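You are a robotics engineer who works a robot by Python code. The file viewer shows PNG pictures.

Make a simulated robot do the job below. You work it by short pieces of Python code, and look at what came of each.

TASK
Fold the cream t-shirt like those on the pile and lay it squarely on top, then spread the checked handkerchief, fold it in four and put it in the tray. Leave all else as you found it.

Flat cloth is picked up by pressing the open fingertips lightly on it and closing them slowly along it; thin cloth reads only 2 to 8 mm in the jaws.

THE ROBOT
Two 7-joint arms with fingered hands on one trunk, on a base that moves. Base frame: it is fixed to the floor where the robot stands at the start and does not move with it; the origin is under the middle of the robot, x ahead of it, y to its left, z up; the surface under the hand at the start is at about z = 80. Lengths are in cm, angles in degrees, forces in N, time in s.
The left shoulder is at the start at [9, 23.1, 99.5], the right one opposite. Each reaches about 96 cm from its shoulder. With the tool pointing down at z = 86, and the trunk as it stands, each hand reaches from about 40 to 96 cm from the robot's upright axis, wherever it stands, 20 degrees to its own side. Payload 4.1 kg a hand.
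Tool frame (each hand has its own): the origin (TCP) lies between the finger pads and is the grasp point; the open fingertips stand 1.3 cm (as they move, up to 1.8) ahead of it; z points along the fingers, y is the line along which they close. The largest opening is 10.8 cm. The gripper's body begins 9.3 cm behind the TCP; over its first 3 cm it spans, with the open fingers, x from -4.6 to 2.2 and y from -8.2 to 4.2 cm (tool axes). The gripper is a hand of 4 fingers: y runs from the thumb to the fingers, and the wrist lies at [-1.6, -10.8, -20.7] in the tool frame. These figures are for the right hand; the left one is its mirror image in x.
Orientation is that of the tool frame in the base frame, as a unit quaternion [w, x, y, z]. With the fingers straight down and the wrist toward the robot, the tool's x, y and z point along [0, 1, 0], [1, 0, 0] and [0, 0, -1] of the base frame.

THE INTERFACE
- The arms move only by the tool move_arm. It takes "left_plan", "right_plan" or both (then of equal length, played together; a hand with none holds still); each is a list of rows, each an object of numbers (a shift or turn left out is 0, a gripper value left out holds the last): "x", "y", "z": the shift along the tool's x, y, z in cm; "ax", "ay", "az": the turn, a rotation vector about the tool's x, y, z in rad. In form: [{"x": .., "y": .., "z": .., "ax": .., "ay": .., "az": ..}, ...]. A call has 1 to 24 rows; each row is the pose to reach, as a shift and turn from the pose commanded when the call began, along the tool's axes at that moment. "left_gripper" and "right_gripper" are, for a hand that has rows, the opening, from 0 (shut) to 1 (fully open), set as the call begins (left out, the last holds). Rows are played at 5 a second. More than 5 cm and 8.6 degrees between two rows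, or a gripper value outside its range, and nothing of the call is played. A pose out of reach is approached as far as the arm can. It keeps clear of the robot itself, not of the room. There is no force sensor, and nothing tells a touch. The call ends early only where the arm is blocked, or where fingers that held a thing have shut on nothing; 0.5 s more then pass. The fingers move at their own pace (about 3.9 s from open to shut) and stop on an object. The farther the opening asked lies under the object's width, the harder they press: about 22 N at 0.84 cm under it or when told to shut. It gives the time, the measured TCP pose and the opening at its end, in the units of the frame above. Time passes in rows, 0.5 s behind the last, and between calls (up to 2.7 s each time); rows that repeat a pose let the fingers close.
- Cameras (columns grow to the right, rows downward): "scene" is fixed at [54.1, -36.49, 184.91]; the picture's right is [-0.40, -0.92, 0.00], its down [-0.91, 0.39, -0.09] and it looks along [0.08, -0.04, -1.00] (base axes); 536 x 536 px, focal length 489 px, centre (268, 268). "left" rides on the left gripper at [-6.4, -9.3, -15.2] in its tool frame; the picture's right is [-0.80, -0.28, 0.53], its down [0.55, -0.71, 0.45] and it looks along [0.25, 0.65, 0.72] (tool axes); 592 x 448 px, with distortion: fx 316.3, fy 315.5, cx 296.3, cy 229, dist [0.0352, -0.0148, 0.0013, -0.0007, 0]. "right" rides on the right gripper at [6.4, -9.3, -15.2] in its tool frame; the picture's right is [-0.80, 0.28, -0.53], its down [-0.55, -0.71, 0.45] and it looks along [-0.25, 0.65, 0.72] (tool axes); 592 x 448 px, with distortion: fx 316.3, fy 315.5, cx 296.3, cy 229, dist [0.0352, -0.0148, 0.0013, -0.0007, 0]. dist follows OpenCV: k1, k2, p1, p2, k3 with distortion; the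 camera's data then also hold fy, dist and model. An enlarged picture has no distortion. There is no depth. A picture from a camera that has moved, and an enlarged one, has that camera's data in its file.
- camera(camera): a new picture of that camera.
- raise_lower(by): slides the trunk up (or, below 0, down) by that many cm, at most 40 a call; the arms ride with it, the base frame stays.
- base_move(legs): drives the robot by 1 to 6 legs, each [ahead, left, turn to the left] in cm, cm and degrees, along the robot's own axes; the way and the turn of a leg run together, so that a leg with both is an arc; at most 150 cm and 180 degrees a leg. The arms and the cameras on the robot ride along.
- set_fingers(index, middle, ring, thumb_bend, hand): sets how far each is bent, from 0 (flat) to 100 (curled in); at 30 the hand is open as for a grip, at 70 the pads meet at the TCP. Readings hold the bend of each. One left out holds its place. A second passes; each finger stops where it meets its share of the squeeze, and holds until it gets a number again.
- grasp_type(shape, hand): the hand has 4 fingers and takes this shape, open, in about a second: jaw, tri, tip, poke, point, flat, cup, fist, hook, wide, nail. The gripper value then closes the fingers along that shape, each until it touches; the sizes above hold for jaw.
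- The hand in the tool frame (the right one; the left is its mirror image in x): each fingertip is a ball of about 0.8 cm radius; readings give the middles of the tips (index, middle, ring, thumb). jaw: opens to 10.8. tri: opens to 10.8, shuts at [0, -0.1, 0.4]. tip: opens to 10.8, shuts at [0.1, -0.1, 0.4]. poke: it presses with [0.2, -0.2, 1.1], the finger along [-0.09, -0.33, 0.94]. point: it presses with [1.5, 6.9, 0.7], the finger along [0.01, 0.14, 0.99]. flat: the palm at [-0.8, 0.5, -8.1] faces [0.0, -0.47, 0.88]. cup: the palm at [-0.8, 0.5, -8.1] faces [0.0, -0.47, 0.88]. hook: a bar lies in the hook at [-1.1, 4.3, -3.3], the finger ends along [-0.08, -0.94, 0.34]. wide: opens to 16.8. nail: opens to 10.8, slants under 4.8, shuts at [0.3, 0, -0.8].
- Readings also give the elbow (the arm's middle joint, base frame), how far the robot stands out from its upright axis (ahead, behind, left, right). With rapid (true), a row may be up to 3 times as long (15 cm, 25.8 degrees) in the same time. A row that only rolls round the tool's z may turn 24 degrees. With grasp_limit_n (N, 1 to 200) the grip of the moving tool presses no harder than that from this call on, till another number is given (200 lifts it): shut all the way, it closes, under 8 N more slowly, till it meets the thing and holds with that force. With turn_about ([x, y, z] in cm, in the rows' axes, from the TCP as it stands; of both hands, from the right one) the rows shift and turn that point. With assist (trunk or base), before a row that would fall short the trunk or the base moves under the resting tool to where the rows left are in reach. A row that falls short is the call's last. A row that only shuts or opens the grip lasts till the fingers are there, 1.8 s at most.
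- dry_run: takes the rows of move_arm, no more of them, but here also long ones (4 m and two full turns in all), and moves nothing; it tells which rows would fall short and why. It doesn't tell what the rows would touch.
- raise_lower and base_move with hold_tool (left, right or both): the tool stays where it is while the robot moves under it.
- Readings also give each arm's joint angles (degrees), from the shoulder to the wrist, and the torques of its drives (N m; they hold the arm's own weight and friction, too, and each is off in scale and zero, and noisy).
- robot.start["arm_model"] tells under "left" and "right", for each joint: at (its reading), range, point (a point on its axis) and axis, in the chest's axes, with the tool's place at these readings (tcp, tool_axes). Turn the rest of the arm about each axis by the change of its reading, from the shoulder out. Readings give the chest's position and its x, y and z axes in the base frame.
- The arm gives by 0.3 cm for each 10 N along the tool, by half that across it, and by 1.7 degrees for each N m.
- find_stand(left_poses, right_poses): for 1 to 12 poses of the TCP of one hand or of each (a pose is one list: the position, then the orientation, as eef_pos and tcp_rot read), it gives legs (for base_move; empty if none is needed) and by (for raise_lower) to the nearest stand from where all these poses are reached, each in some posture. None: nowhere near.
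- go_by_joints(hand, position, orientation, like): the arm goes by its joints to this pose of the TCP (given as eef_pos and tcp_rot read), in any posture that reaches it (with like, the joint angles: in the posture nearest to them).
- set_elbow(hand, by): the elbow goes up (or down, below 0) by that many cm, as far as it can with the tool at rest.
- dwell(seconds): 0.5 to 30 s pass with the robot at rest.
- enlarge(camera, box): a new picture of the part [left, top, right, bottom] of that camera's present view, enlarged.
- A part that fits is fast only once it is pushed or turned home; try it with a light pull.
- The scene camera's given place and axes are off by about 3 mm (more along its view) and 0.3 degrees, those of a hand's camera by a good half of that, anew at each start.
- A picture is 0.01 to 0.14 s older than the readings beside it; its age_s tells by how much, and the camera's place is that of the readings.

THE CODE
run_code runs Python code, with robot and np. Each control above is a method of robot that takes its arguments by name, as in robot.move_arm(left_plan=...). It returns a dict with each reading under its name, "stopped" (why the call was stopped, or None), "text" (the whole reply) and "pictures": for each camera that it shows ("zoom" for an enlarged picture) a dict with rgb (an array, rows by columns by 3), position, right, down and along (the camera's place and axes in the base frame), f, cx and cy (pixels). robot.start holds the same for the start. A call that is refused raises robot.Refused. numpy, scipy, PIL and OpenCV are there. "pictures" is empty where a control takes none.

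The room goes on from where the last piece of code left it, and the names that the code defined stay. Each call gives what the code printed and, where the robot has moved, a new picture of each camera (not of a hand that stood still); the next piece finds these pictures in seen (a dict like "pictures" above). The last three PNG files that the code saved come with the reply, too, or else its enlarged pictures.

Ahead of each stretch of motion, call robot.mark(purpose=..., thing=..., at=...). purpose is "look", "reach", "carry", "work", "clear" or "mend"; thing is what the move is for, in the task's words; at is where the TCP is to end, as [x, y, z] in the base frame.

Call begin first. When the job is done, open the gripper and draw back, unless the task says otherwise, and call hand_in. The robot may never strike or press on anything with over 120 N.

Request:
begin()

```text
The code runs in /workdir/runs/start0.
time: 0.0
left_eef_pos: [64.54, -6.98, 97.62]
left_tcp_rot: [-0.001, 0.706, 0.708, -0.001]
left_grip_width: 10.77
left_shape: jaw
left_bend: [30.0, 30.0, 30.0, 30.0]
left_fingertips: [[-0.93, 6.1, 0.38], [1.0, 6.17, 0.4], [2.8, 6.18, -0.03], [0.72, -6.09, 0.24]]
left_joint angles: [109.8, 33.5, -71.8, 76.8, -102.8, 86.5, -112.7]
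left_joint torques: [19.58, 6.23, 13.35, -0.99, 0.36, -0.16, -0.03]
left_elbow: [44.1, 26.5, 114.9]
right_eef_pos: [38.83, -54.6, 95.45]
right_tcp_rot: [-0.001, 0.706, 0.708, -0.002]
right_grip_width: 10.8
right_shape: jaw
right_bend: [30.0, 30.0, 30.0, 30.0]
right_fingertips: [[0.87, 6.12, 0.45], [-1.0, 6.16, 0.4], [-2.78, 6.25, -0.02], [-0.66, -6.1, 0.19]]
right_joint angles: [-34.2, 83.9, 68.9, 127.9, 94.7, -86.8, 25.9]
right_joint torques: [2.63, 16.27, 6.96, -2.96, -1.04, 0.62, 0.16]
right_elbow: [-0.3, -61.8, 97.4]
trunk travel left (down, up): [-47.4, 46.6]
robot x, y, heading: [0.08, -0.12, -0.1]
stands out: [73.0, 29.0, 33.0, 69.0]
chest position: [0.29, -0.22, 96.68]
chest axes: [[1.0, 0.0, -0.003], [0.0, 1.0, 0.0022], [0.003, -0.0022, 1.0]]
at 0 s; pictures: scene, right, left
```

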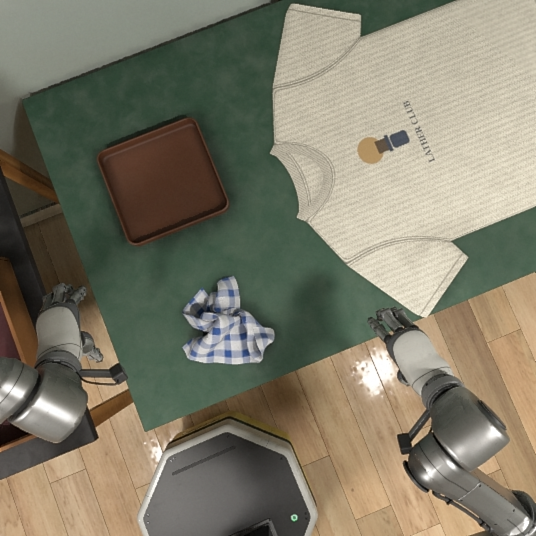

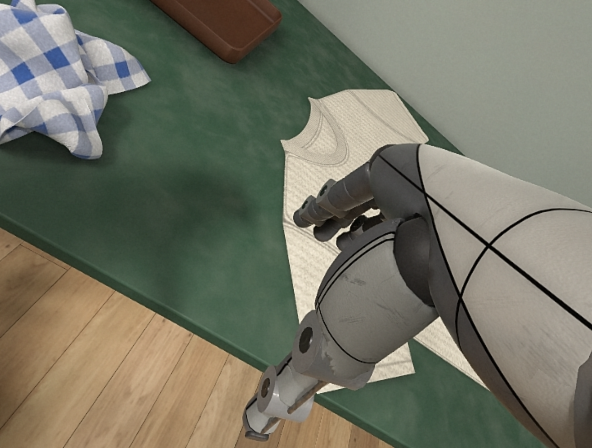

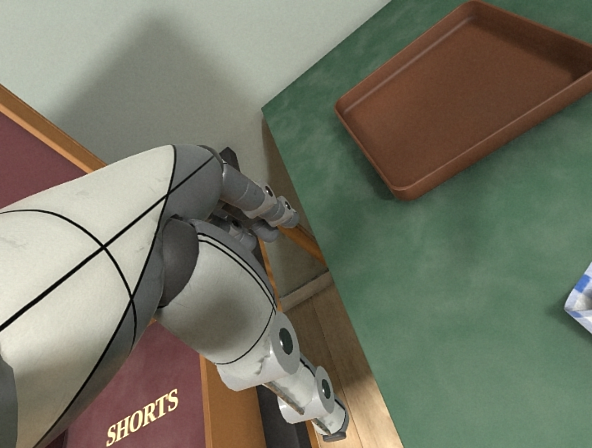

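```python
import numpy as np, cv2
from PIL import Image
st=robot.start
print(st.keys())
for k,p in st['pictures'].items():
    print(k,{a:(b if a!='rgb' else b.shape) for a,b in p.items()})
print(st['arm_model'])
print([m for m in dir(robot) if not m.startswith('_')])
Image.fromarray(st['pictures']['scene']['rgb']).resize((1340,1340),Image.LANCZOS).save('s.png')
```

```text
dict_keys(['stopped', 'text', 'time', 'left_eef_pos', 'left_tcp_rot', 'left_grip_width', 'left_shape', 'left_bend', 'left_fingertips', 'left_joint angles', 'left_joint torques', 'left_elbow', 'right_eef_pos', 'right_tcp_rot', 'right_grip_width', 'right_shape', 'right_bend', 'right_fingertips', 'right_joint angles', 'right_joint torques', 'right_elbow', 'trunk travel left (down, up)', 'robot x, y, heading', 'stands out', 'chest position', 'chest axes', 'pictures', 'arm_model'])
scene {'position': array([ 54.1 , -36.49, 184.91]), 'right': array([-0.3963, -0.9181,  0.    ]), 'down': array([-0.9143,  0.3947, -0.0912]), 'along': array([ 0.0837, -0.0361, -0.9958]), 'f': 488.9, 'cx': 268.0, 'cy': 268.0, 'age_s': 0.043, 'rgb': (536, 536, 3)}
right {'position': array([ 29.64, -48.12, 110.69]), 'right': array([ 0.2867, -0.7969,  0.5317]), 'down': array([-0.7077, -0.5502, -0.4431]), 'along': array([ 0.6457, -0.2492, -0.7218]), 'f': 316.3, 'cx': 296.3, 'cy': 229.0, 'fy': 315.5, 'dist': array([ 0.0352, -0.0148,  0.0013, -0.0007,  0.    ]), 'model': 'radial', 'age_s': 0.019, 'rgb': (448, 592, 3)}
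left {'position': array([ 55.25, -13.43, 112.81]), 'right': array([-0.2828, -0.798 , -0.5321]), 'down': array([-0.7076,  0.5481, -0.4461]), 'along': array([ 0.6476,  0.2503, -0.7197]), 'f': 316.3, 'cx': 296.3, 'cy': 229.0, 'fy': 315.5, 'dist': array([ 0.0352, -0.0148,  0.0013, -0.0007,  0.    ]), 'model': 'radial', 'age_s': 0.037, 'rgb': (448, 592, 3)}
{'left': {'at': [109.84, 33.48, -71.78, 76.81, -102.82, 86.46, -112.74], 'range': [[-66.0, 170.0], [-23.0, 147.0], [-147.0, 147.0], [2.0, 144.0], [-164.0, 164.0], [-115.0, 115.0], [-172.0, 172.0]], 'point': [[6.71, 16.78, 0.01], [8.75, 23.29, 2.79], [19.1, 25.27, 7.34], [43.72, 26.79, 18.29], [50.05, 18.32, 21.42], [53.04, -4.86, 22.02], [56.36, -4.87, 17.65]], 'axis': [[0.0009, -0.956, -0.2934], [-0.3422, -0.276, 0.8982], [-0.9017, -0.1726, -0.3965], [0.4077, -0.0335, -0.9125], [-0.3462, 0.9191, -0.1884], [0.7334, 0.3904, 0.5565], [-0.6052, 0.0023, 0.796]], 'slides': [False, False, False, False, False, False, False], 'tcp': [63.95, -6.54, 1.38], 'tool_axes': [[-0.0018, 1.0, -0.0043], [1.0, 0.0018, 0.0043], [0.0043, -0.0043, -1.0]]}, 'right': {'at': [-34.19, 83.91, 68.93, 127.89, 94.7, -86.84, 25.9], 'range': [[-66.0, 170.0], [-23.0, 147.0], [-147.0, 147.0], [2.0, 144.0], [-164.0, 164.0], [-115.0, 115.0], [-172.0, 172.0]], 'point': [[6.71, -16.35, 0.09], [5.49, -23.6, 0.46], [2.94, -34.79, 0.01], [-0.56, -61.53, 0.83], [8.31, -59.7, 7.12], [27.42, -55.69, 19.97], [30.73, -55.71, 15.58]], 'axis': [[-0.0009, -0.9547, 0.2977], [-0.8288, 0.1673, 0.534], [-0.222, -0.9743, -0.0393], [-0.5887, 0.1018, 0.8019], [0.7497, 0.4396, 0.4947], [0.3494, -0.8978, 0.2683], [0.6025, -0.004, -0.7981]], 'slides': [False, False, False, False, False, False, False], 'tcp': [38.26, -54.18, -0.73], 'tool_axes': [[-0.0009, 1.0, -0.0057], [1.0, 0.0009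, 0.0008], [0.0008, -0.0057, -1.0]]}}
['Refused', 'start']
at 0 s; pictures: s.png
```

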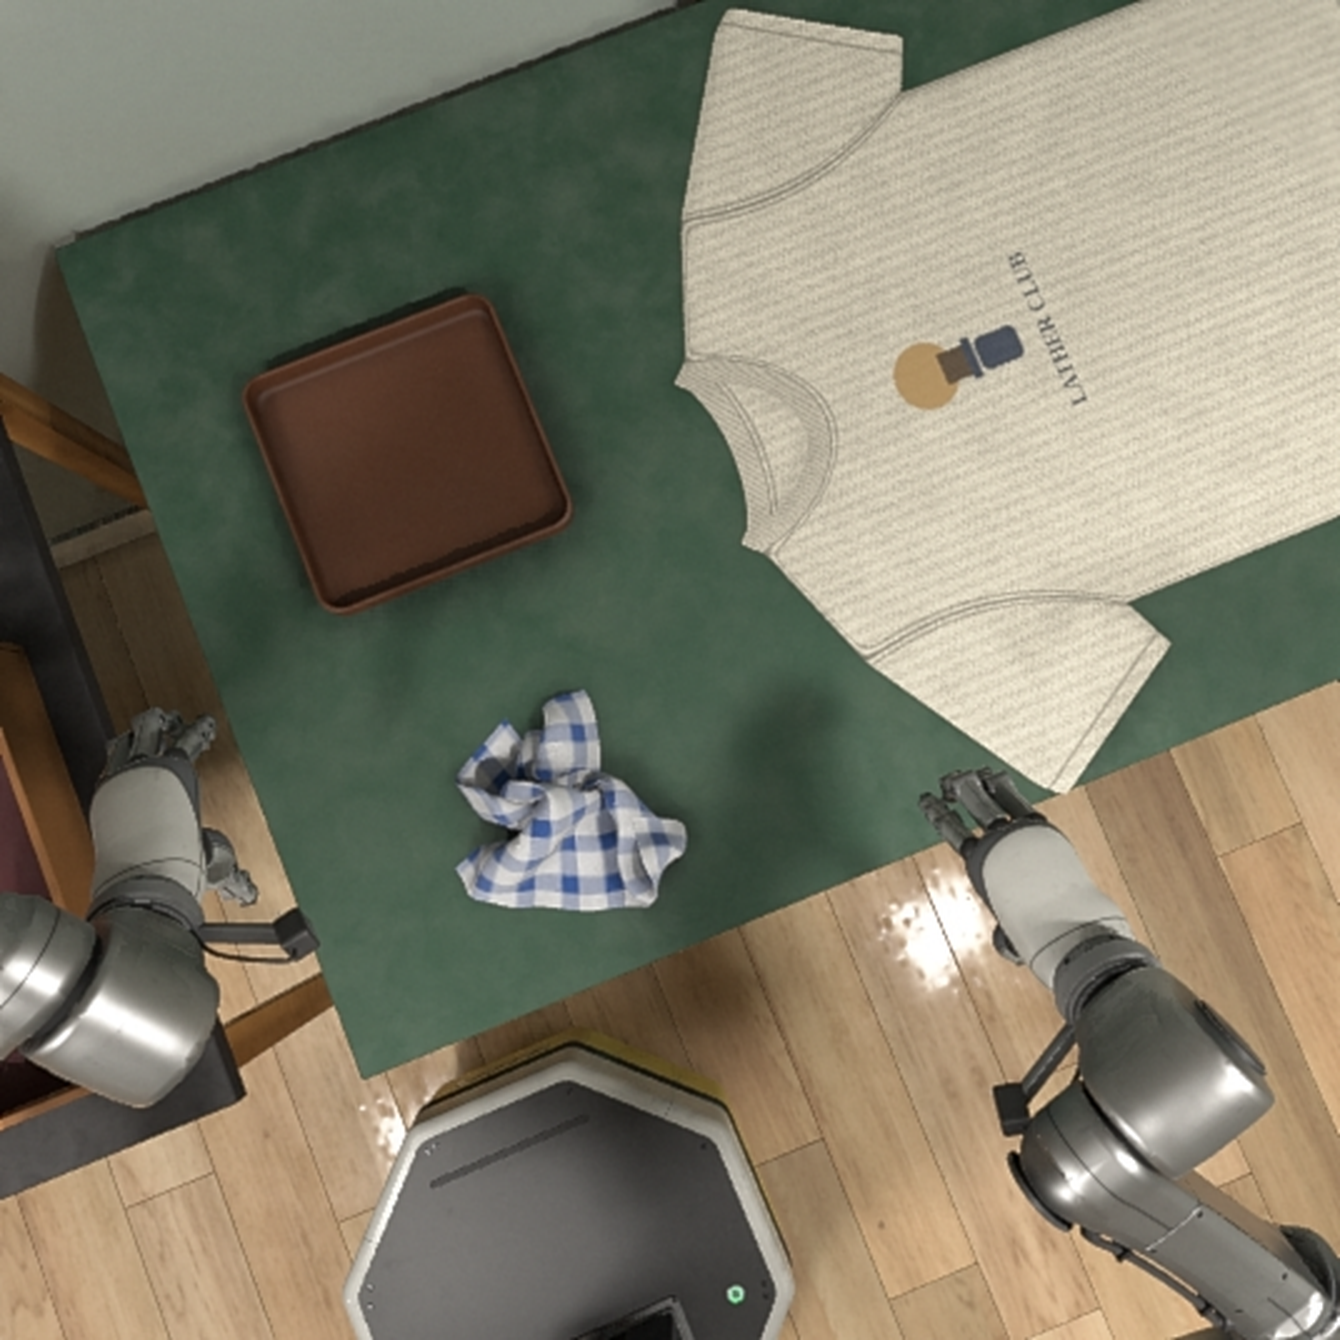

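```python
from scipy.spatial.transform import Rotation as R
def ray(p,u,v):
    if 'dist' in p:
        K=np.array([[p['f'],0,p['cx']],[0,p['fy'],p['cy']],[0,0,1]])
        a=cv2.undistortPoints(np.array([[[u,v]]],float),K,np.array(p['dist']))[0,0]
    else:
        a=[(u-p['cx'])/p['f'],(v-p['cy'])/p.get('fy',p['f'])]
    return a[0]*np.array(p['right'])+a[1]*np.array(p['down'])+np.array(p['along'])
def bp(p,u,v,z=80):
    d=ray(p,u,v); o=np.array(p['position']); return o+d*(z-o[2])/d[2]
def proj(p,P):
    P=np.asarray(P,float)-p['position']
    zc=P@np.array(p['along']); x=P@np.array(p['right'])/zc; y=P@np.array(p['down'])/zc
    if 'dist' in p:
        k1,k2,p1,p2,k3=p['dist']; r2=x*x+y*y; s=1+k1*r2+k2*r2**2+k3*r2**3
        bad=(r2>2.2)
        x,y=x*s+2*p1*x*y+p2*(r2+2*x*x),y*s+p1*(r2+2*y*y)+2*p2*x*y
        x=np.where(bad,99,x)
    u=x*p['f']+p['cx']; v=y*p.get('fy',p['f'])+p['cy']
    u=np.where(zc>0,u,-1e4)
    return u,v
def ortho(p,xr,yr,z=80,s=8,grid=10,name=None):
    # up = +x, left = +y
    xs=xr[1]-np.arange(int((xr[1]-xr[0])*s))/s; ys=yr[1]-np.arange(int((yr[1]-yr[0])*s))/s
    Y,X=np.meshgrid(ys,xs); P=np.stack([X,Y,np.full_like(X,z)],-1)
    u,v=proj(p,P)
    im=cv2.remap(p['rgb'],u.astype(np.float32),v.astype(np.float32),cv2.INTER_CUBIC)
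    im=np.ascontiguousarray(im)
    if grid:
        ov=im.copy()
        for x in np.arange(np.ceil(xr[0]/grid)*grid,xr[1],grid):
            r=int(round((xr[1]-x)*s)); cv2.line(ov,(0,r),(im.shape[1],r),(255,60,60),1)
        for y in np.arange(np.ceil(yr[0]/grid)*grid,yr[1],grid):
            c=int(round((yr[1]-y)*s)); cv2.line(ov,(c,0),(c,im.shape[0]),(255,60,60),1)
        im=cv2.addWeighted(ov,.45,im,.55,0)
        for x in np.arange(np.ceil(xr[0]/grid)*grid,xr[1],grid):
            r=int(round((xr[1]-x)*s)); cv2.putText(im,'%g'%x,(2,r-2),0,.45,(255,255,0),1)
        for y in np.arange(np.ceil(yr[0]/grid)*grid,yr[1],grid):
            c=int(round((yr[1]-y)*s)); cv2.putText(im,'%g'%y,(c+2,12),0,.45,(255,255,0),1)
    if name: Image.fromarray(im).save(name)
    return im
P0=st['pictures']
ortho(P0['scene'],(20,130),(-130,10),name='a.png')
ortho(P0['right'],(20,130),(-190,-20),s=7,name='b.png')
ortho(P0['left'],(20,130),(-70,60),s=7,name='c.png')
```

```text
at 0 s; pictures: a.png, b.png, c.png
```

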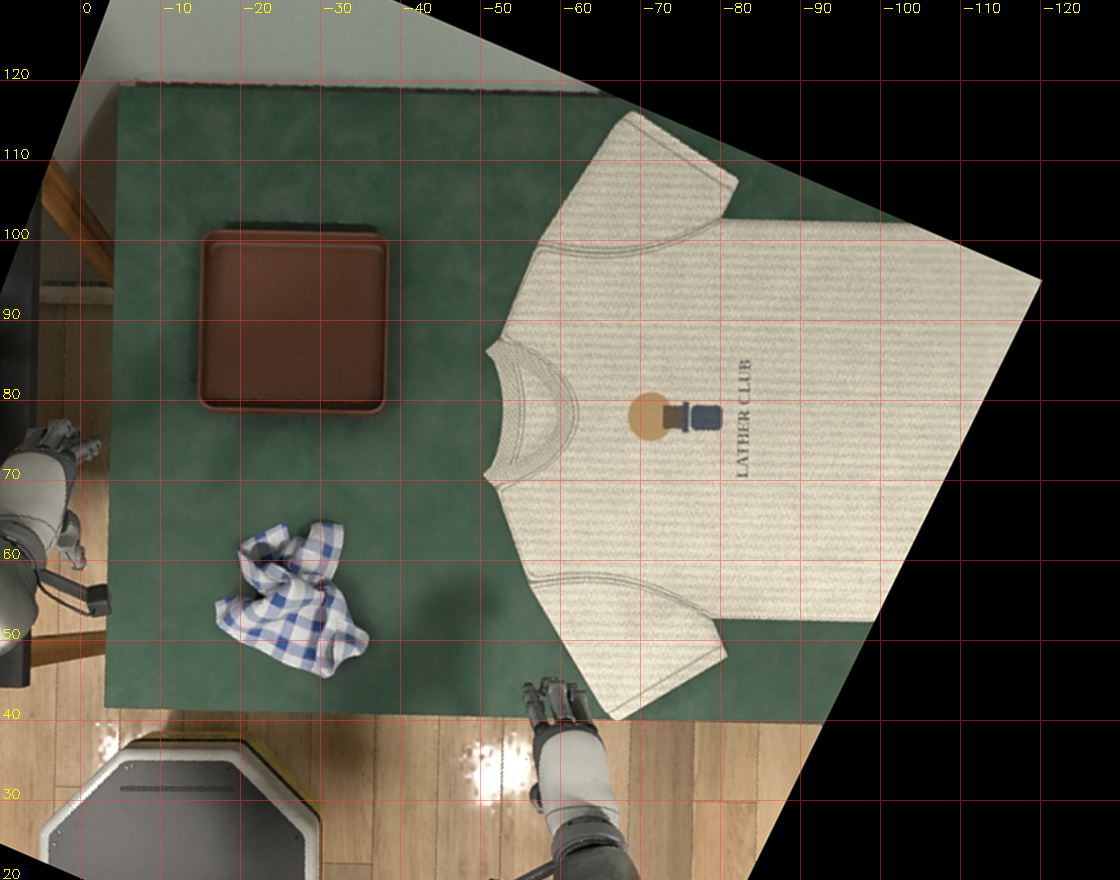

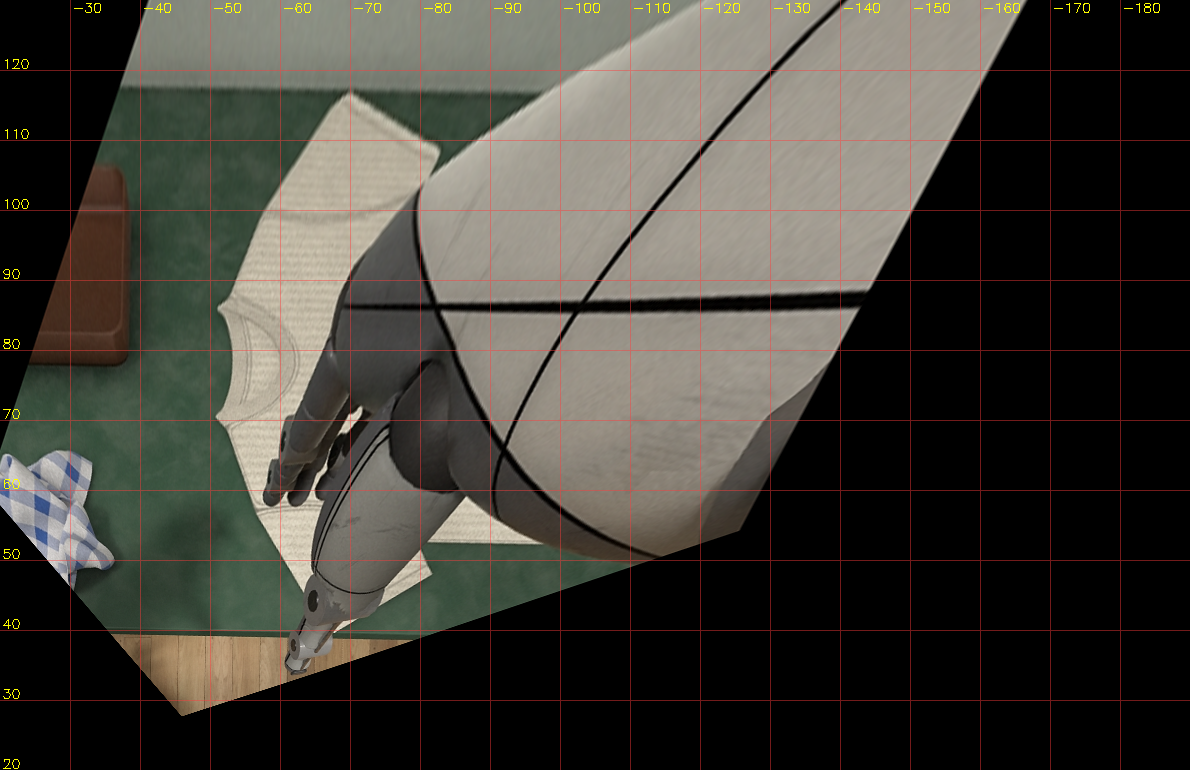

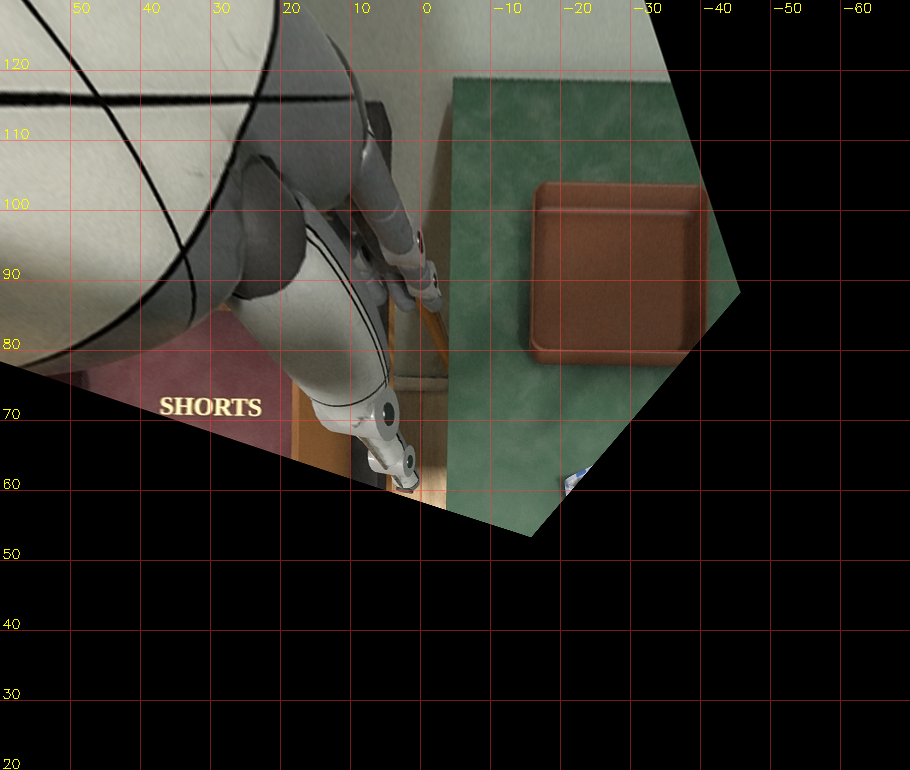

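```python
robot.mark(purpose="reach",thing="cream t-shirt",at=[64.5,-92,97.6])
r=robot.base_move(legs=[[0,-85,0]])
print(r['text'])
```

```text
time: 4.5
left_eef_pos: [65.11, -89.47, 97.62]
left_tcp_rot: [-0.002, 0.702, 0.712, 0.0]
left_grip_width: 10.77
left_shape: jaw
left_bend: [30.0, 30.0, 30.0, 30.0]
left_fingertips: [[-0.93, 6.1, 0.38], [1.0, 6.17, 0.4], [2.8, 6.18, -0.03], [0.72, -6.09, 0.24]]
left_joint angles: [109.8, 33.6, -71.8, 76.9, -102.7, 86.5, -112.8]
left_joint torques: [20.45, 7.34, 12.52, -1.43, 0.45, -0.11, -0.05]
left_elbow: [44.2, -56.1, 114.9]
right_eef_pos: [40.06, -137.45, 95.41]
right_tcp_rot: [-0.003, 0.702, 0.712, -0.002]
right_grip_width: 10.8
right_shape: jaw
right_bend: [30.0, 30.0, 30.0, 30.0]
right_fingertips: [[0.87, 6.12, 0.45], [-1.0, 6.16, 0.4], [-2.78, 6.25, -0.02], [-0.66, -6.1, 0.19]]
right_joint angles: [-34.1, 84.1, 68.9, 127.9, 94.8, -86.9, 26.0]
right_joint torques: [2.71, 17.01, 7.52, -2.76, -1.05, 0.61, 0.12]
right_elbow: [1.1, -145.0, 97.5]
trunk travel left (down, up): [-47.4, 46.6]
robot x, y, heading: [0.16, -83.67, 0.6]
stands out: [73.0, 29.0, 33.0, 69.0]
chest position: [0.81, -83.63, 96.68]
chest axes: [[0.9999, 0.0128, -0.003], [-0.0128, 0.9999, 0.004], [0.0031, -0.004, 1.0]]
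at 5 s; pictures: scene, right, left
```

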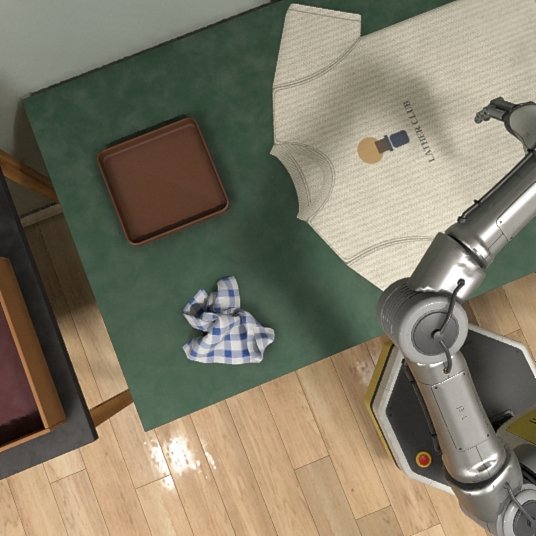

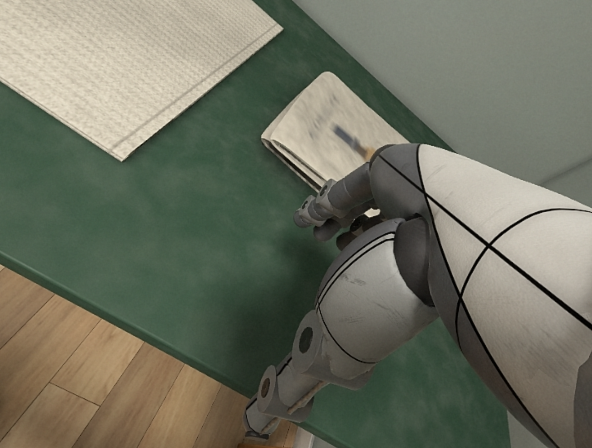

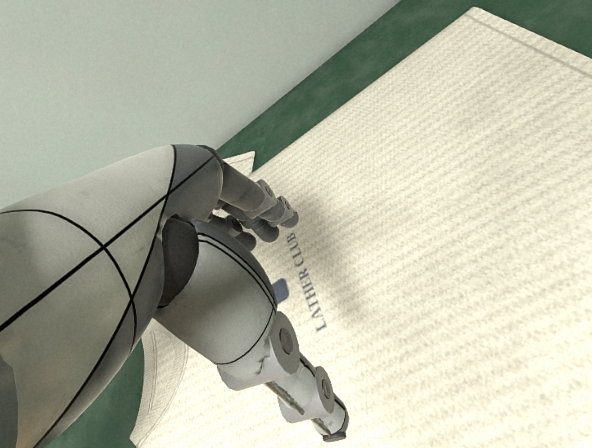

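```python
P1=dict(seen)
ortho(P1['right'],(30,130),(-200,-95),s=8,name='a.png')
ortho(P1['left'],(30,130),(-150,-50),s=8,name='b.png')
z=robot.enlarge(camera='right',box=[240,55,440,205])
Image.fromarray(z['pictures']['zoom']['rgb']).save('c.png')
print({k:v for k,v in z['pictures']['zoom'].items() if k!='rgb'}, z['pictures']['zoom']['rgb'].shape)
```

```text
{'position': array([  30.81, -131.1 ,  110.68]), 'right': array([ 0.2974, -0.7946,  0.5293]), 'down': array([-0.7012, -0.5581, -0.4437]), 'along': array([ 0.6479, -0.2393, -0.7231]), 'f': 940.3, 'cx': 167.0, 'cy': 518.2, 'age_s': 0.034} (450, 592, 3)
at 5 s; pictures: a.png, b.png, c.png
```

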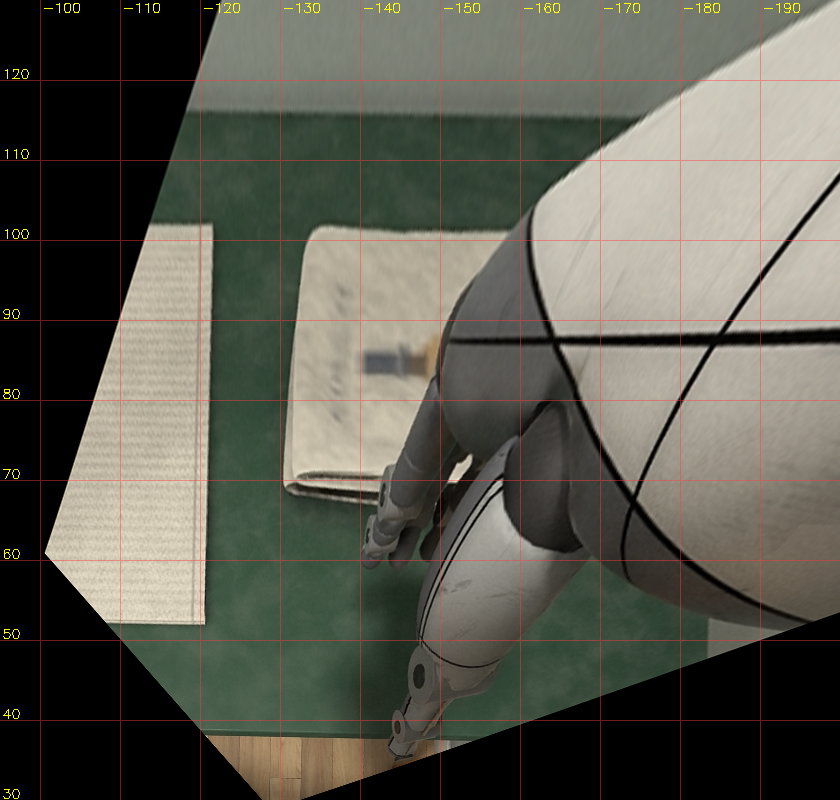

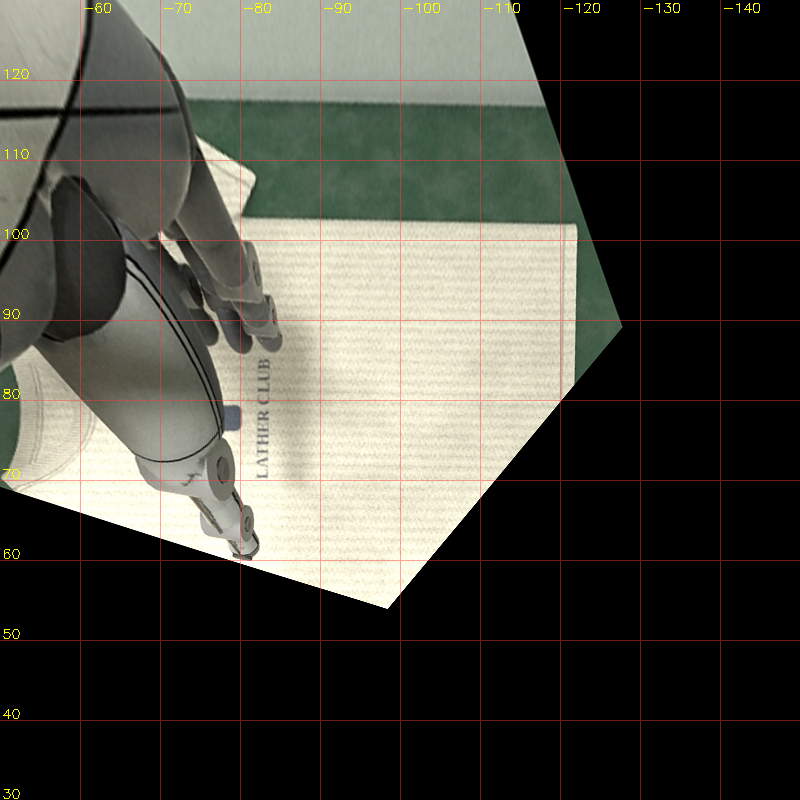

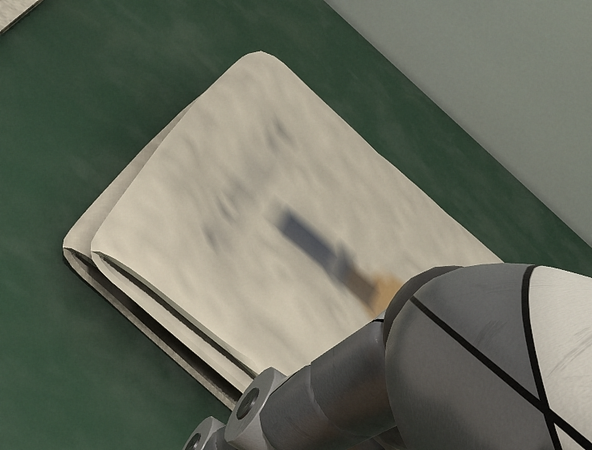

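```python
from scipy.spatial.transform import Slerp
from scipy.interpolate import CubicSpline, PchipInterpolator
S={'last':r,'cmd':{}}
def Rq(q): return R.from_quat([q[1],q[2],q[3],q[0]])
def qR(Rr):
    x,y,z,w=Rr.as_quat(); return [float(w),float(x),float(y),float(z)]
R0=R.from_matrix(np.array([[0,1,0],[1,0,0],[0,0,-1.]]).T)
def ori(yaw=0,pitch=0,roll=0):
    # yaw about z (left +); pitch>0: fingers point forward (along tool y); roll>0: fingers point to tool +x (left)
    return R.from_euler('z',yaw,degrees=True)*R.from_euler('y',-pitch,degrees=True)*R.from_euler('x',roll,degrees=True)*R0
def meas(h,rr=None):
    rr=rr or S['last']; return np.array(rr[h+'_eef_pos'],float),Rq(rr[h+'_tcp_rot'])
def sync(*hs):
    for h in (hs or ('left','right')): S['cmd'][h]=meas(h)
sync()
def rows_of(h,poses):
    p0,r0=S['cmd'][h]; out=[]
    for p,rr in poses:
        d=r0.inv().apply(np.array(p,float)-p0); a=(r0.inv()*rr).as_rotvec()
        out.append(dict(x=float(d[0]),y=float(d[1]),z=float(d[2]),ax=float(a[0]),ay=float(a[1]),az=float(a[2])))
    return out
def path(h,wps,n=None,step=4.0,astep=7.0,ease=True,start=None):
    # smooth path through waypoints [(p,R)], from the commanded pose
    w=[start or S['cmd'][h]]+[(np.array(p,float),rr) for p,rr in wps]
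    d=[max(np.linalg.norm(w[i+1][0]-w[i][0])/step,np.degrees((w[i][1].inv()*w[i+1][1]).magnitude())/astep,1e-3) for i in range(len(w)-1)]
    t=np.r_[0,np.cumsum(d)]
    f=PchipInterpolator(t,np.array([a[0] for a in w])) if len(w)>2 else (lambda s: w[0][0]+(w[1][0]-w[0][0])*s/t[-1])
    sl=Slerp(t,R.concatenate([a[1] for a in w]))
    if n is None: n=int(np.ceil(t[-1]*(1.12 if ease else 1)))+(1 if ease else 0)
    if ease and n>=4:
        v=np.ones(n); v[0]=.6; v[-1]=.4; v[-2]=.8
    else: v=np.ones(n)
    s=np.minimum(np.cumsum(v)/v.sum()*t[-1],t[-1])
    return [(np.array(f(x)),sl(x)) for x in s]
def both(wl,wr,**k):
    n=k.pop('n',None) or max(len(path('left',wl,**k)),len(path('right',wr,**k)))
    return path('left',wl,n=n,**k),path('right',wr,n=n,**k)
def brief(rr):
    s='t=%.1f stopped=%s base=%s chestz=%.1f'%(rr['time'],rr['stopped'],rr['robot x, y, heading'],rr['chest position'][2])
    for h in('left','right'):
        p,q=meas(h,rr); c=S['cmd'][h]
        s+='\n %s p=%s err=%s aerr=%.1f w=%.2f elbow=%s q=%s'%(h,p.round(2),(p-c[0]).round(2),np.degrees((q*c[1].inv()).magnitude()),rr[h+'_grip_width'],rr[h+'_elbow'],rr[h+'_joint angles'])
    print(s)
def go(L=None,Rr=None,gl=None,gr=None,quiet=False,**k):
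    n=len(L or Rr); out=None
    for i in range(0,n,24):
        a=dict(k)
        if L: a['left_plan']=rows_of('left',L[i:i+24])
        if Rr: a['right_plan']=rows_of('right',Rr[i:i+24])
        if gl is not None and L: a['left_gripper']=gl
        if gr is not None and Rr: a['right_gripper']=gr
        out=robot.move_arm(**a); S['last']=out
        if L: S['cmd']['left']=L[i:i+24][-1]
        if Rr: S['cmd']['right']=Rr[i:i+24][-1]
        if out['stopped']:
            brief(out); print(out['text'][:600]); raise RuntimeError('stopped: %s'%out['stopped'])
    if not quiet: brief(out)
    return out
def dry(L=None,Rr=None):
    a={}
    def sub(x): 
        return x if len(x)<=24 else [x[int(i)] for i in np.linspace(0,len(x)-1,24).round()]
    if L: a['left_plan']=rows_of('left',sub(L))
    if Rr: a['right_plan']=rows_of('right',sub(Rr))
    o=robot.dry_run(**a); print(o['text']); return o
pl=path('right',[([62,-148,113],ori(-50))])
print(len(pl)); o=dry(Rr=pl); print(o.keys())
```

```text
10
every row is in reach
right fingertips at the last pose, as now bent (base frame): [[66.5, -151.9, 112.9], [65.1, -153.2, 112.9], [63.7, -154.3, 113.3], [57.4, -143.6, 113.0]]
dict_keys(['stopped', 'text', 'every row is in reach', 'right fingertips at the last pose, as now bent (base frame)', 'pictures'])
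at 5 s; pictures: scene
```

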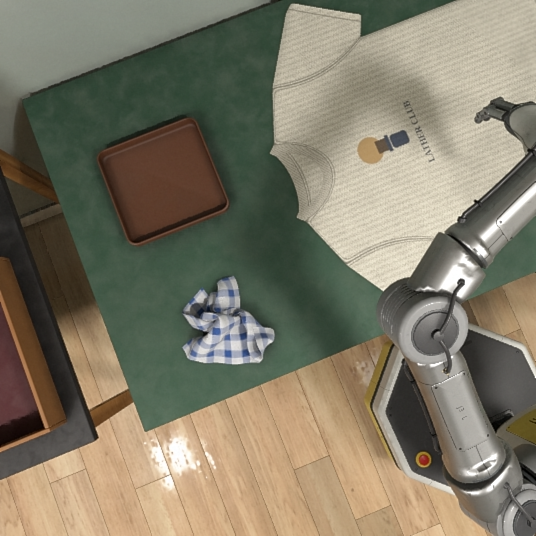

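```python
CAM={'right':dict(o=[6.4,-9.3,-15.2],r=[-0.80,0.28,-0.53],d=[-0.55,-0.71,0.45],a=[-0.25,0.65,0.72]),
     'left':dict(o=[-6.4,-9.3,-15.2],r=[-0.80,-0.28,0.53],d=[0.55,-0.71,0.45],a=[0.25,0.65,0.72])}
def camat(h,p,rr):
    c=CAM[h]; q=dict(P0[h]); q['position']=np.array(p)+rr.apply(c['o']); q['right']=rr.apply(c['r']); q['down']=rr.apply(c['d']); q['along']=rr.apply(c['a']); return q
pts=np.array([[68,-130,84],[97,-130,84],[97,-168,84],[68,-168,84]])
for p,o in [([62,-148,113],ori(-50)),([62,-148,113],ori(-65)),([60,-150,115],ori(-70)),([66,-148,115],ori(-80)),([58,-150,115],ori(-60))]:
    c=camat('right',p,o); u,v=proj(c,pts); print(p,c['position'].round(0),np.c_[u,v].round(0).tolist())
```

```text
[62, -148, 113] [  61. -137.  128.] [[-55.0, 396.0], [-103.0, 135.0], [211.0, 136.0], [274.0, 274.0]]
[62, -148, 113] [  64. -137.  128.] [[-59.0, 459.0], [31610.0, 190.0], [151.0, 117.0], [252.0, 251.0]]
[60, -150, 115] [  63. -139.  130.] [[-94.0, 482.0], [31610.0, 222.0], [106.0, 114.0], [223.0, 247.0]]
[66, -148, 115] [  71. -138.  130.] [[3.0, 539.0], [31610.0, 325.0], [97.0, 134.0], [238.0, 254.0]]
[58, -150, 115] [  59. -139.  130.] [[-105.0, 414.0], [31610.0, 152.0], [148.0, 114.0], [234.0, 248.0]]
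at 5 s; pictures: none, as the robot has not moved
```

```python
mask=np.zeros((448,592),np.uint8)
cv2.fillPoly(mask,[np.array([(290,215),(370,148),(420,142),(592,208),(592,448),(243,448),(243,410),(313,300),(330,245)])],1)
free=np.pad(1-mask,1); DT={'right':cv2.distanceTransform(free,cv2.DIST_L2,3)[1:-1,1:-1]}; DT['left']=DT['right'][:,::-1]
def vis(h,p,o,pts):
    u,v=proj(camat(h,p,o),pts); ok=(u>=0)&(u<591)&(v>=0)&(v<447)
    if not ok.all(): return -1
    return DT[h][v.astype(int),u.astype(int)].min()
def rect(x0,x1,y0,y1,z):
    return np.array([[x,y,z] for x in np.linspace(x0,x1,4) for y in np.linspace(y0,y1,4)])
pts=rect(66,97,-129,-169,83)
res=[]
for x in range(50,76,4):
  for y in range(-160,-125,4):
    for zz in (110,115,120,125):
      for yaw in range(-90,10,10):
        o=ori(yaw); p=np.array([x,y,zz]); w=p+o.apply([-1.6,-10.8,-20.7])
        if np.linalg.norm(w-[9.5,-107,99.5])>68: continue
        m=vis('right',p,o,pts)
        if m>8:
            c=p+o.apply(CAM['right']['o']); res.append((np.linalg.norm(c[:2]-[82,-149])+.3*zz,x,y,zz,yaw,m))
res.sort(); print(np.array(res[:12]).round(0))
```

```text
[[  64.   62. -144.  120.  -40.   11.]
 [  67.   58. -144.  120.  -40.   11.]
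 [  68.   66. -132.  120.  -60.    9.]
 [  68.   62. -136.  120.  -50.   12.]
 [  69.   58. -144.  120.  -30.   10.]
 [  70.   58. -140.  120.  -40.   17.]
 [  70.   62. -136.  125.  -50.   21.]
 [  70.   62. -132.  120.  -60.   13.]
 [  71.   54. -144.  115.  -30.   12.]
 [  71.   54. -144.  120.  -40.   11.]
 [  71.   58. -136.  120.  -50.   13.]
 [  71.   58. -140.  125.  -40.   24.]]
at 5 s; pictures: none, as the robot has not moved
```

```python
robot.mark(purpose="look",thing="pile of folded t-shirts",at=[60,-141,120])
go(Rr=path('right',[([60,-141,120],ori(-41))]))
p=robot.camera(camera='right')['pictures']['right']; P2=p
ortho(p,(55,110),(-180,-115),z=84,s=14,grid=5,name='a.png')
```

```text
t=7.0 stopped=None base=[0.16, -83.62, 0.6] chestz=96.7
 left p=[ 65.1  -89.35  97.64] err=[-0.01  0.12  0.02] aerr=0.1 w=10.77 elbow=[44.2, -56.1, 115.0] q=[110.0, 33.5, -71.8, 77.0, -102.8, 86.6, -112.6]
 right p=[  59.97 -140.84  120.04] err=[-0.03  0.16  0.04] aerr=0.2 w=10.80 elbow=[21.7, -131.8, 122.2] q=[-38.5, 138.2, 63.5, 63.1, 94.9, -91.2, 45.0]
at 7 s; pictures: scene, right, a.png
```

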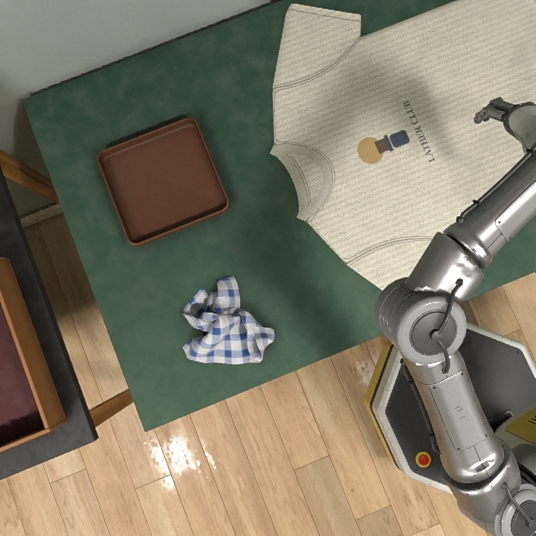

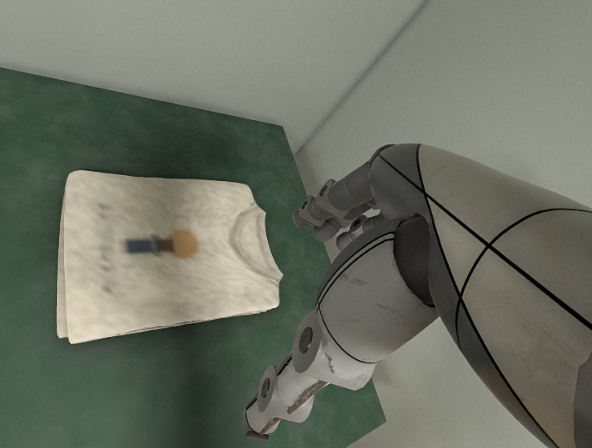

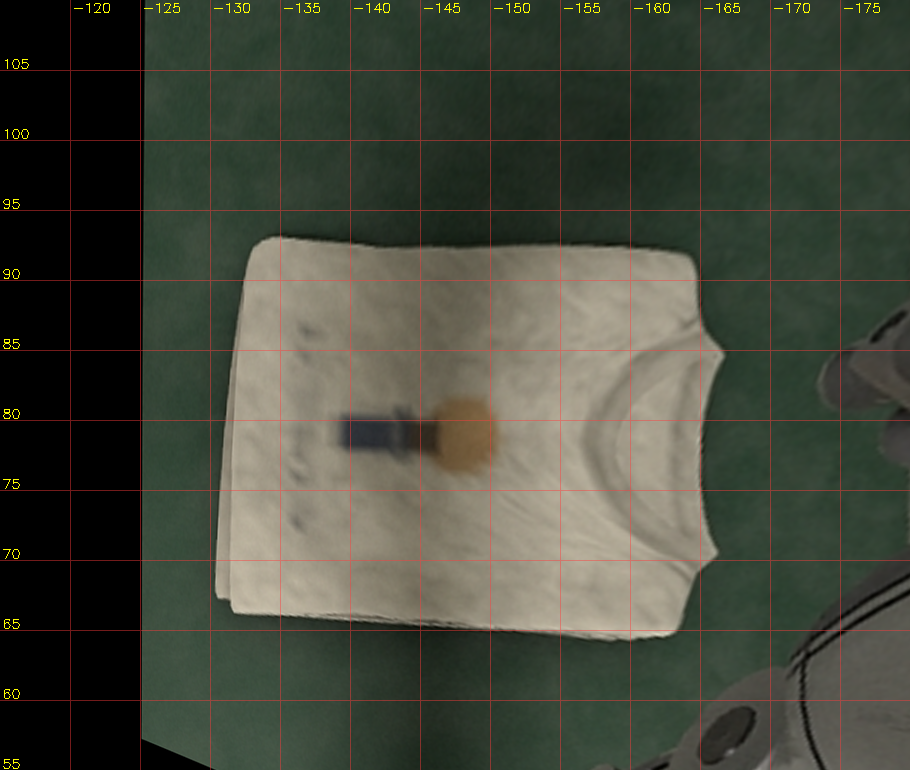

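```python
Z1=z['pictures']['zoom']
z2=robot.enlarge(camera='right',box=[45,155,295,355])['pictures']['zoom']
Image.fromarray(z2['rgb']).resize((z2['rgb'].shape[1]*2,z2['rgb'].shape[0]*2),Image.LANCZOS).save('a.png')
z3=robot.enlarge(camera='scene',box=[255,80,455,240])['pictures']['zoom']
Image.fromarray(z3['rgb']).resize((z3['rgb'].shape[1]*2,z3['rgb'].shape[0]*2),Image.LANCZOS).save('b.png')
ims=[]
for zz in (82,83,84,85):
    a=ortho(Z1,(60,100),(-160,-125),z=zz,s=10,grid=0); b=ortho(z2,(60,100),(-160,-125),z=zz,s=10,grid=0)
    ims.append(np.dstack([a[...,0],b[...,1],b[...,2]]))
Image.fromarray(np.hstack(ims)).save('c.png')
```

```text
at 7 s; pictures: a.png, b.png, c.png
```

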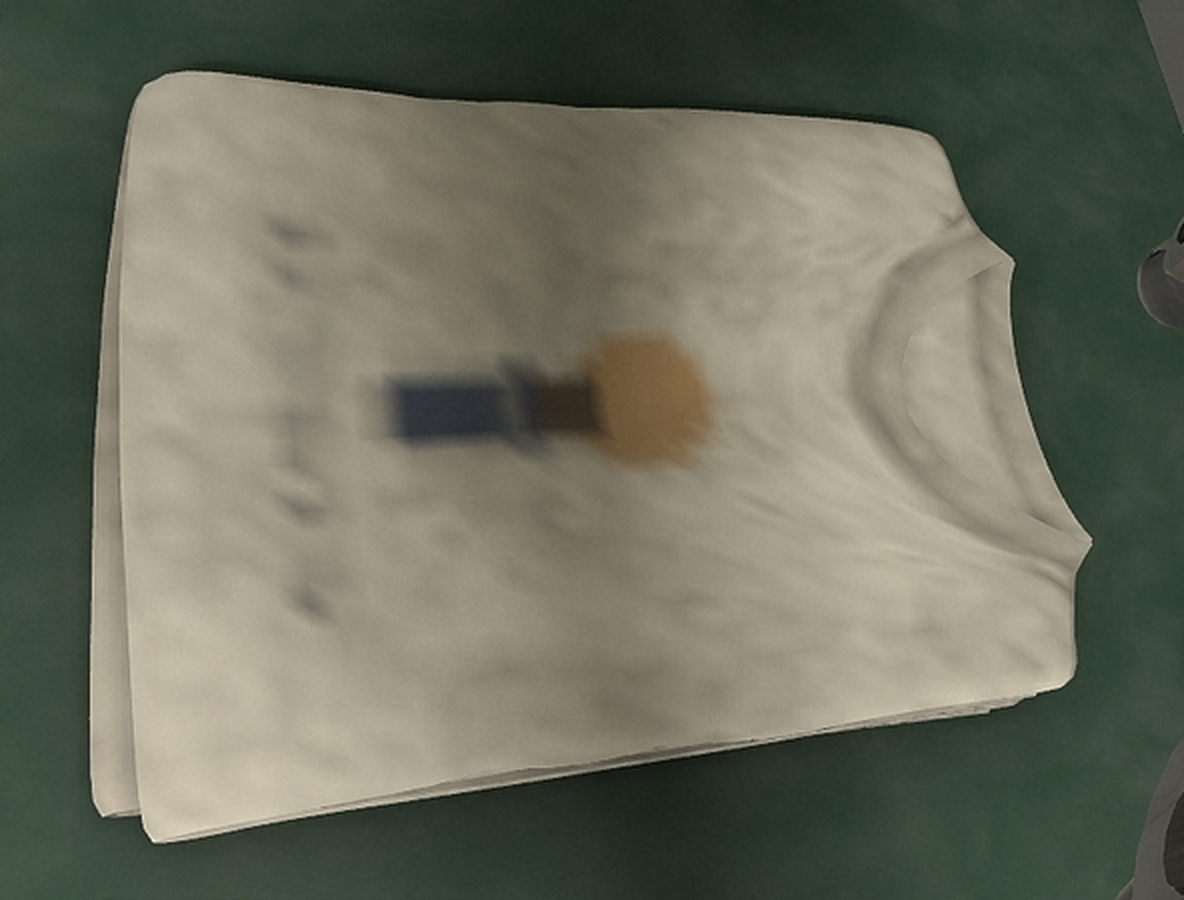

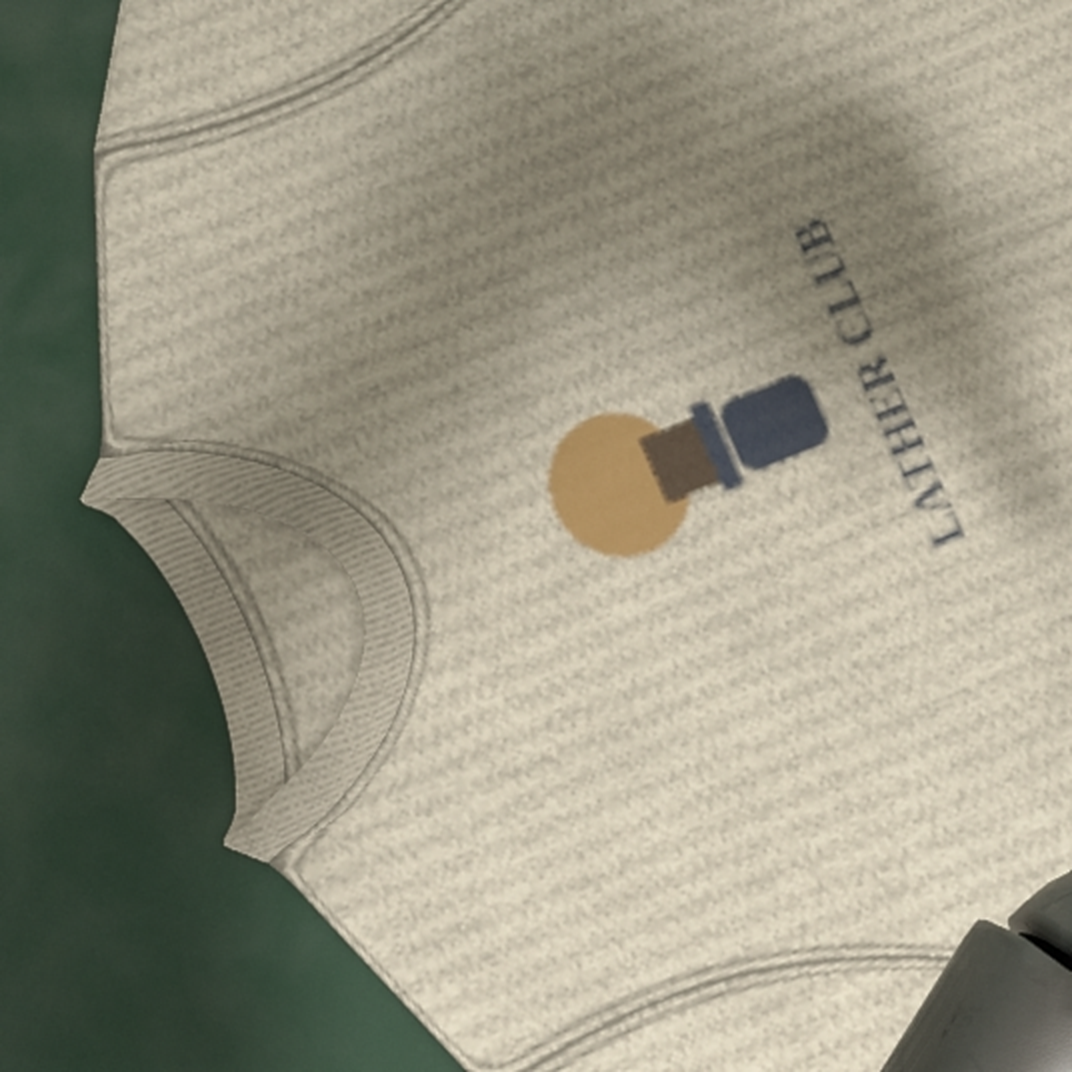

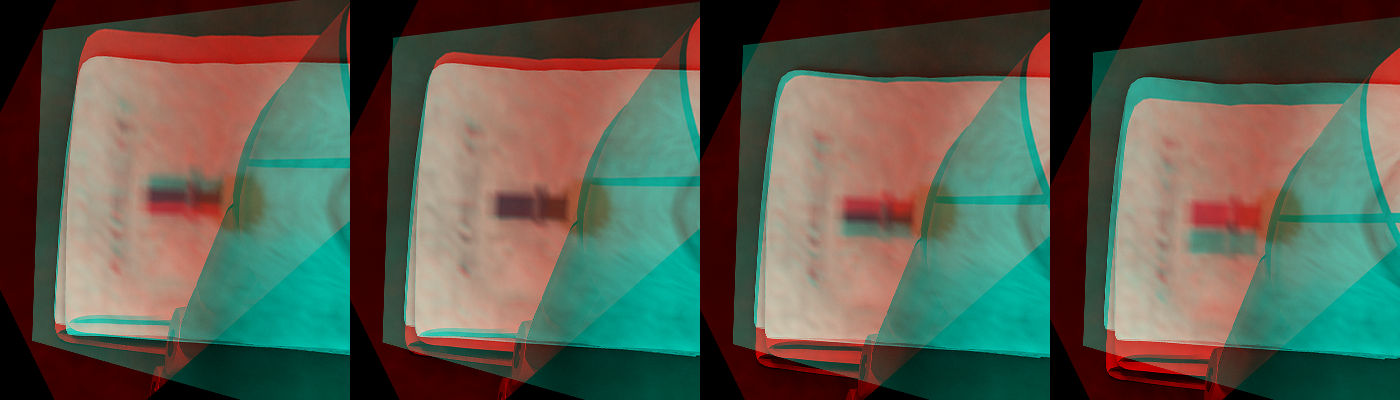

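```python
def tri(obs):
    A=np.zeros((3,3)); b=np.zeros(3)
    for p,u,v in obs:
        d=ray(p,u,v); d/=np.linalg.norm(d); M=np.eye(3)-np.outer(d,d); A+=M; b+=M@p['position']
    return np.linalg.solve(A,b)
def gray(im): return cv2.cvtColor(im,cv2.COLOR_RGB2GRAY).astype(np.float32)
def shift(pa,pb,xr,yr,zz,s=12):
    a=gray(ortho(pa,xr,yr,z=zz,s=s,grid=0)); b=gray(ortho(pb,xr,yr,z=zz,s=s,grid=0))
    a=cv2.GaussianBlur(a,(0,0),2); b=cv2.GaussianBlur(b,(0,0),2)
    m=int(1.5*s); res=cv2.matchTemplate(a,b[m:-m,m:-m],cv2.TM_CCOEFF_NORMED); _,mx,_,l=cv2.minMaxLoc(res)
    return round(-(l[1]-m)/s,2),round(-(l[0]-m)/s,2),round(mx,2)
for zz in (79.5,80,80.5):
    print(zz,'text scene-left',shift(P0['scene'],P1['left'],(68,84),(-87,-80),zz),'collar scene-right',shift(P0['scene'],P0['right'],(66,90),(-58,-47),zz),'hem left-right',shift(P1['left'],P1['right'],(97,105),(-123.5,-116),zz))
def outline(p,xr,yr,zz=80.2,s=10,th=150,eps=0.5):
    im=ortho(p,xr,yr,z=zz,s=s,grid=0); m=(im[...,0]>th).astype(np.uint8)
    m=cv2.morphologyEx(m,cv2.MORPH_OPEN,np.ones((3,3)))
    c=max(cv2.findContours(m,cv2.RETR_EXTERNAL,cv2.CHAIN_APPROX_NONE)[0],key=cv2.contourArea)
    a=cv2.approxPolyDP(c,eps*s,True)[:,0]
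    return np.c_[xr[1]-a[:,1]/s,yr[1]-a[:,0]/s].round(1)
print(outline(P0['scene'],(41,117),(-120,-45),th=130).tolist())
print(outline(P1['right'],(45,110),(-127,-100),th=130).tolist())
print('pile',outline(P2,(60,100),(-170,-126),zz=83.3,th=100,eps=.35).tolist())
```

```text
79.5 text scene-left (-0.17, -0.5, 0.63) collar scene-right (-0.58, 0.33, 1.0) hem left-right (-0.5, -1.08, 0.99)
80 text scene-left (0.0, 0.0, 0.64) collar scene-right (0.08, 0.33, 1.0) hem left-right (0.0, -0.58, 1.0)
80.5 text scene-left (0.25, 0.42, 0.65) collar scene-right (0.75, 0.33, 1.0) hem left-right (0.5, 0.0, 1.0)
[[94.9, -119.9], [101.9, -103.7], [102.5, -80.1], [107.8, -81.8], [115.8, -69.5], [114.4, -66.9], [100.4, -57.6], [87.5, -52.7], [86.3, -50.8], [82.5, -52.5], [78.5, -52.9], [73.7, -52.2], [70.8, -50.4], [69.0, -52.0], [56.6, -56.2], [41.2, -65.4], [41.1, -69.3], [47.9, -80.6], [52.8, -78.9], [52.4, -99.0]]
[[101.4, -113.8], [60.7, -100.8], [52.1, -108.4], [51.9, -120.6], [101.3, -121.5]]
pile [[92.8, -133.1], [84.1, -131.5], [67.8, -130.4], [67.2, -131.5], [66.4, -131.7], [65.9, -146.4], [64.4, -158.9], [64.7, -163.0], [65.2, -163.8], [69.2, -165.1], [70.7, -166.7], [73.9, -165.6], [78.8, -165.4], [85.2, -167.1], [87.2, -165.5], [90.8, -165.2], [92.1, -164.6], [92.8, -160.0], [92.6, -147.4], [91.1, -149.1], [90.2, -148.6], [90.5, -147.7], [89.4, -148.5], [89.0, -147.9], [88.2, -148.2], [88.0, -147.3], [88.8, -146.4], [89.0, -147.4], [89.5, -147.5], [90.7, -145.5], [90.9, -147.4], [92.7, -146.9], [92.7, -141.9], [93.5, -135.5]]
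at 7 s; pictures: none, as the robot has not moved
```

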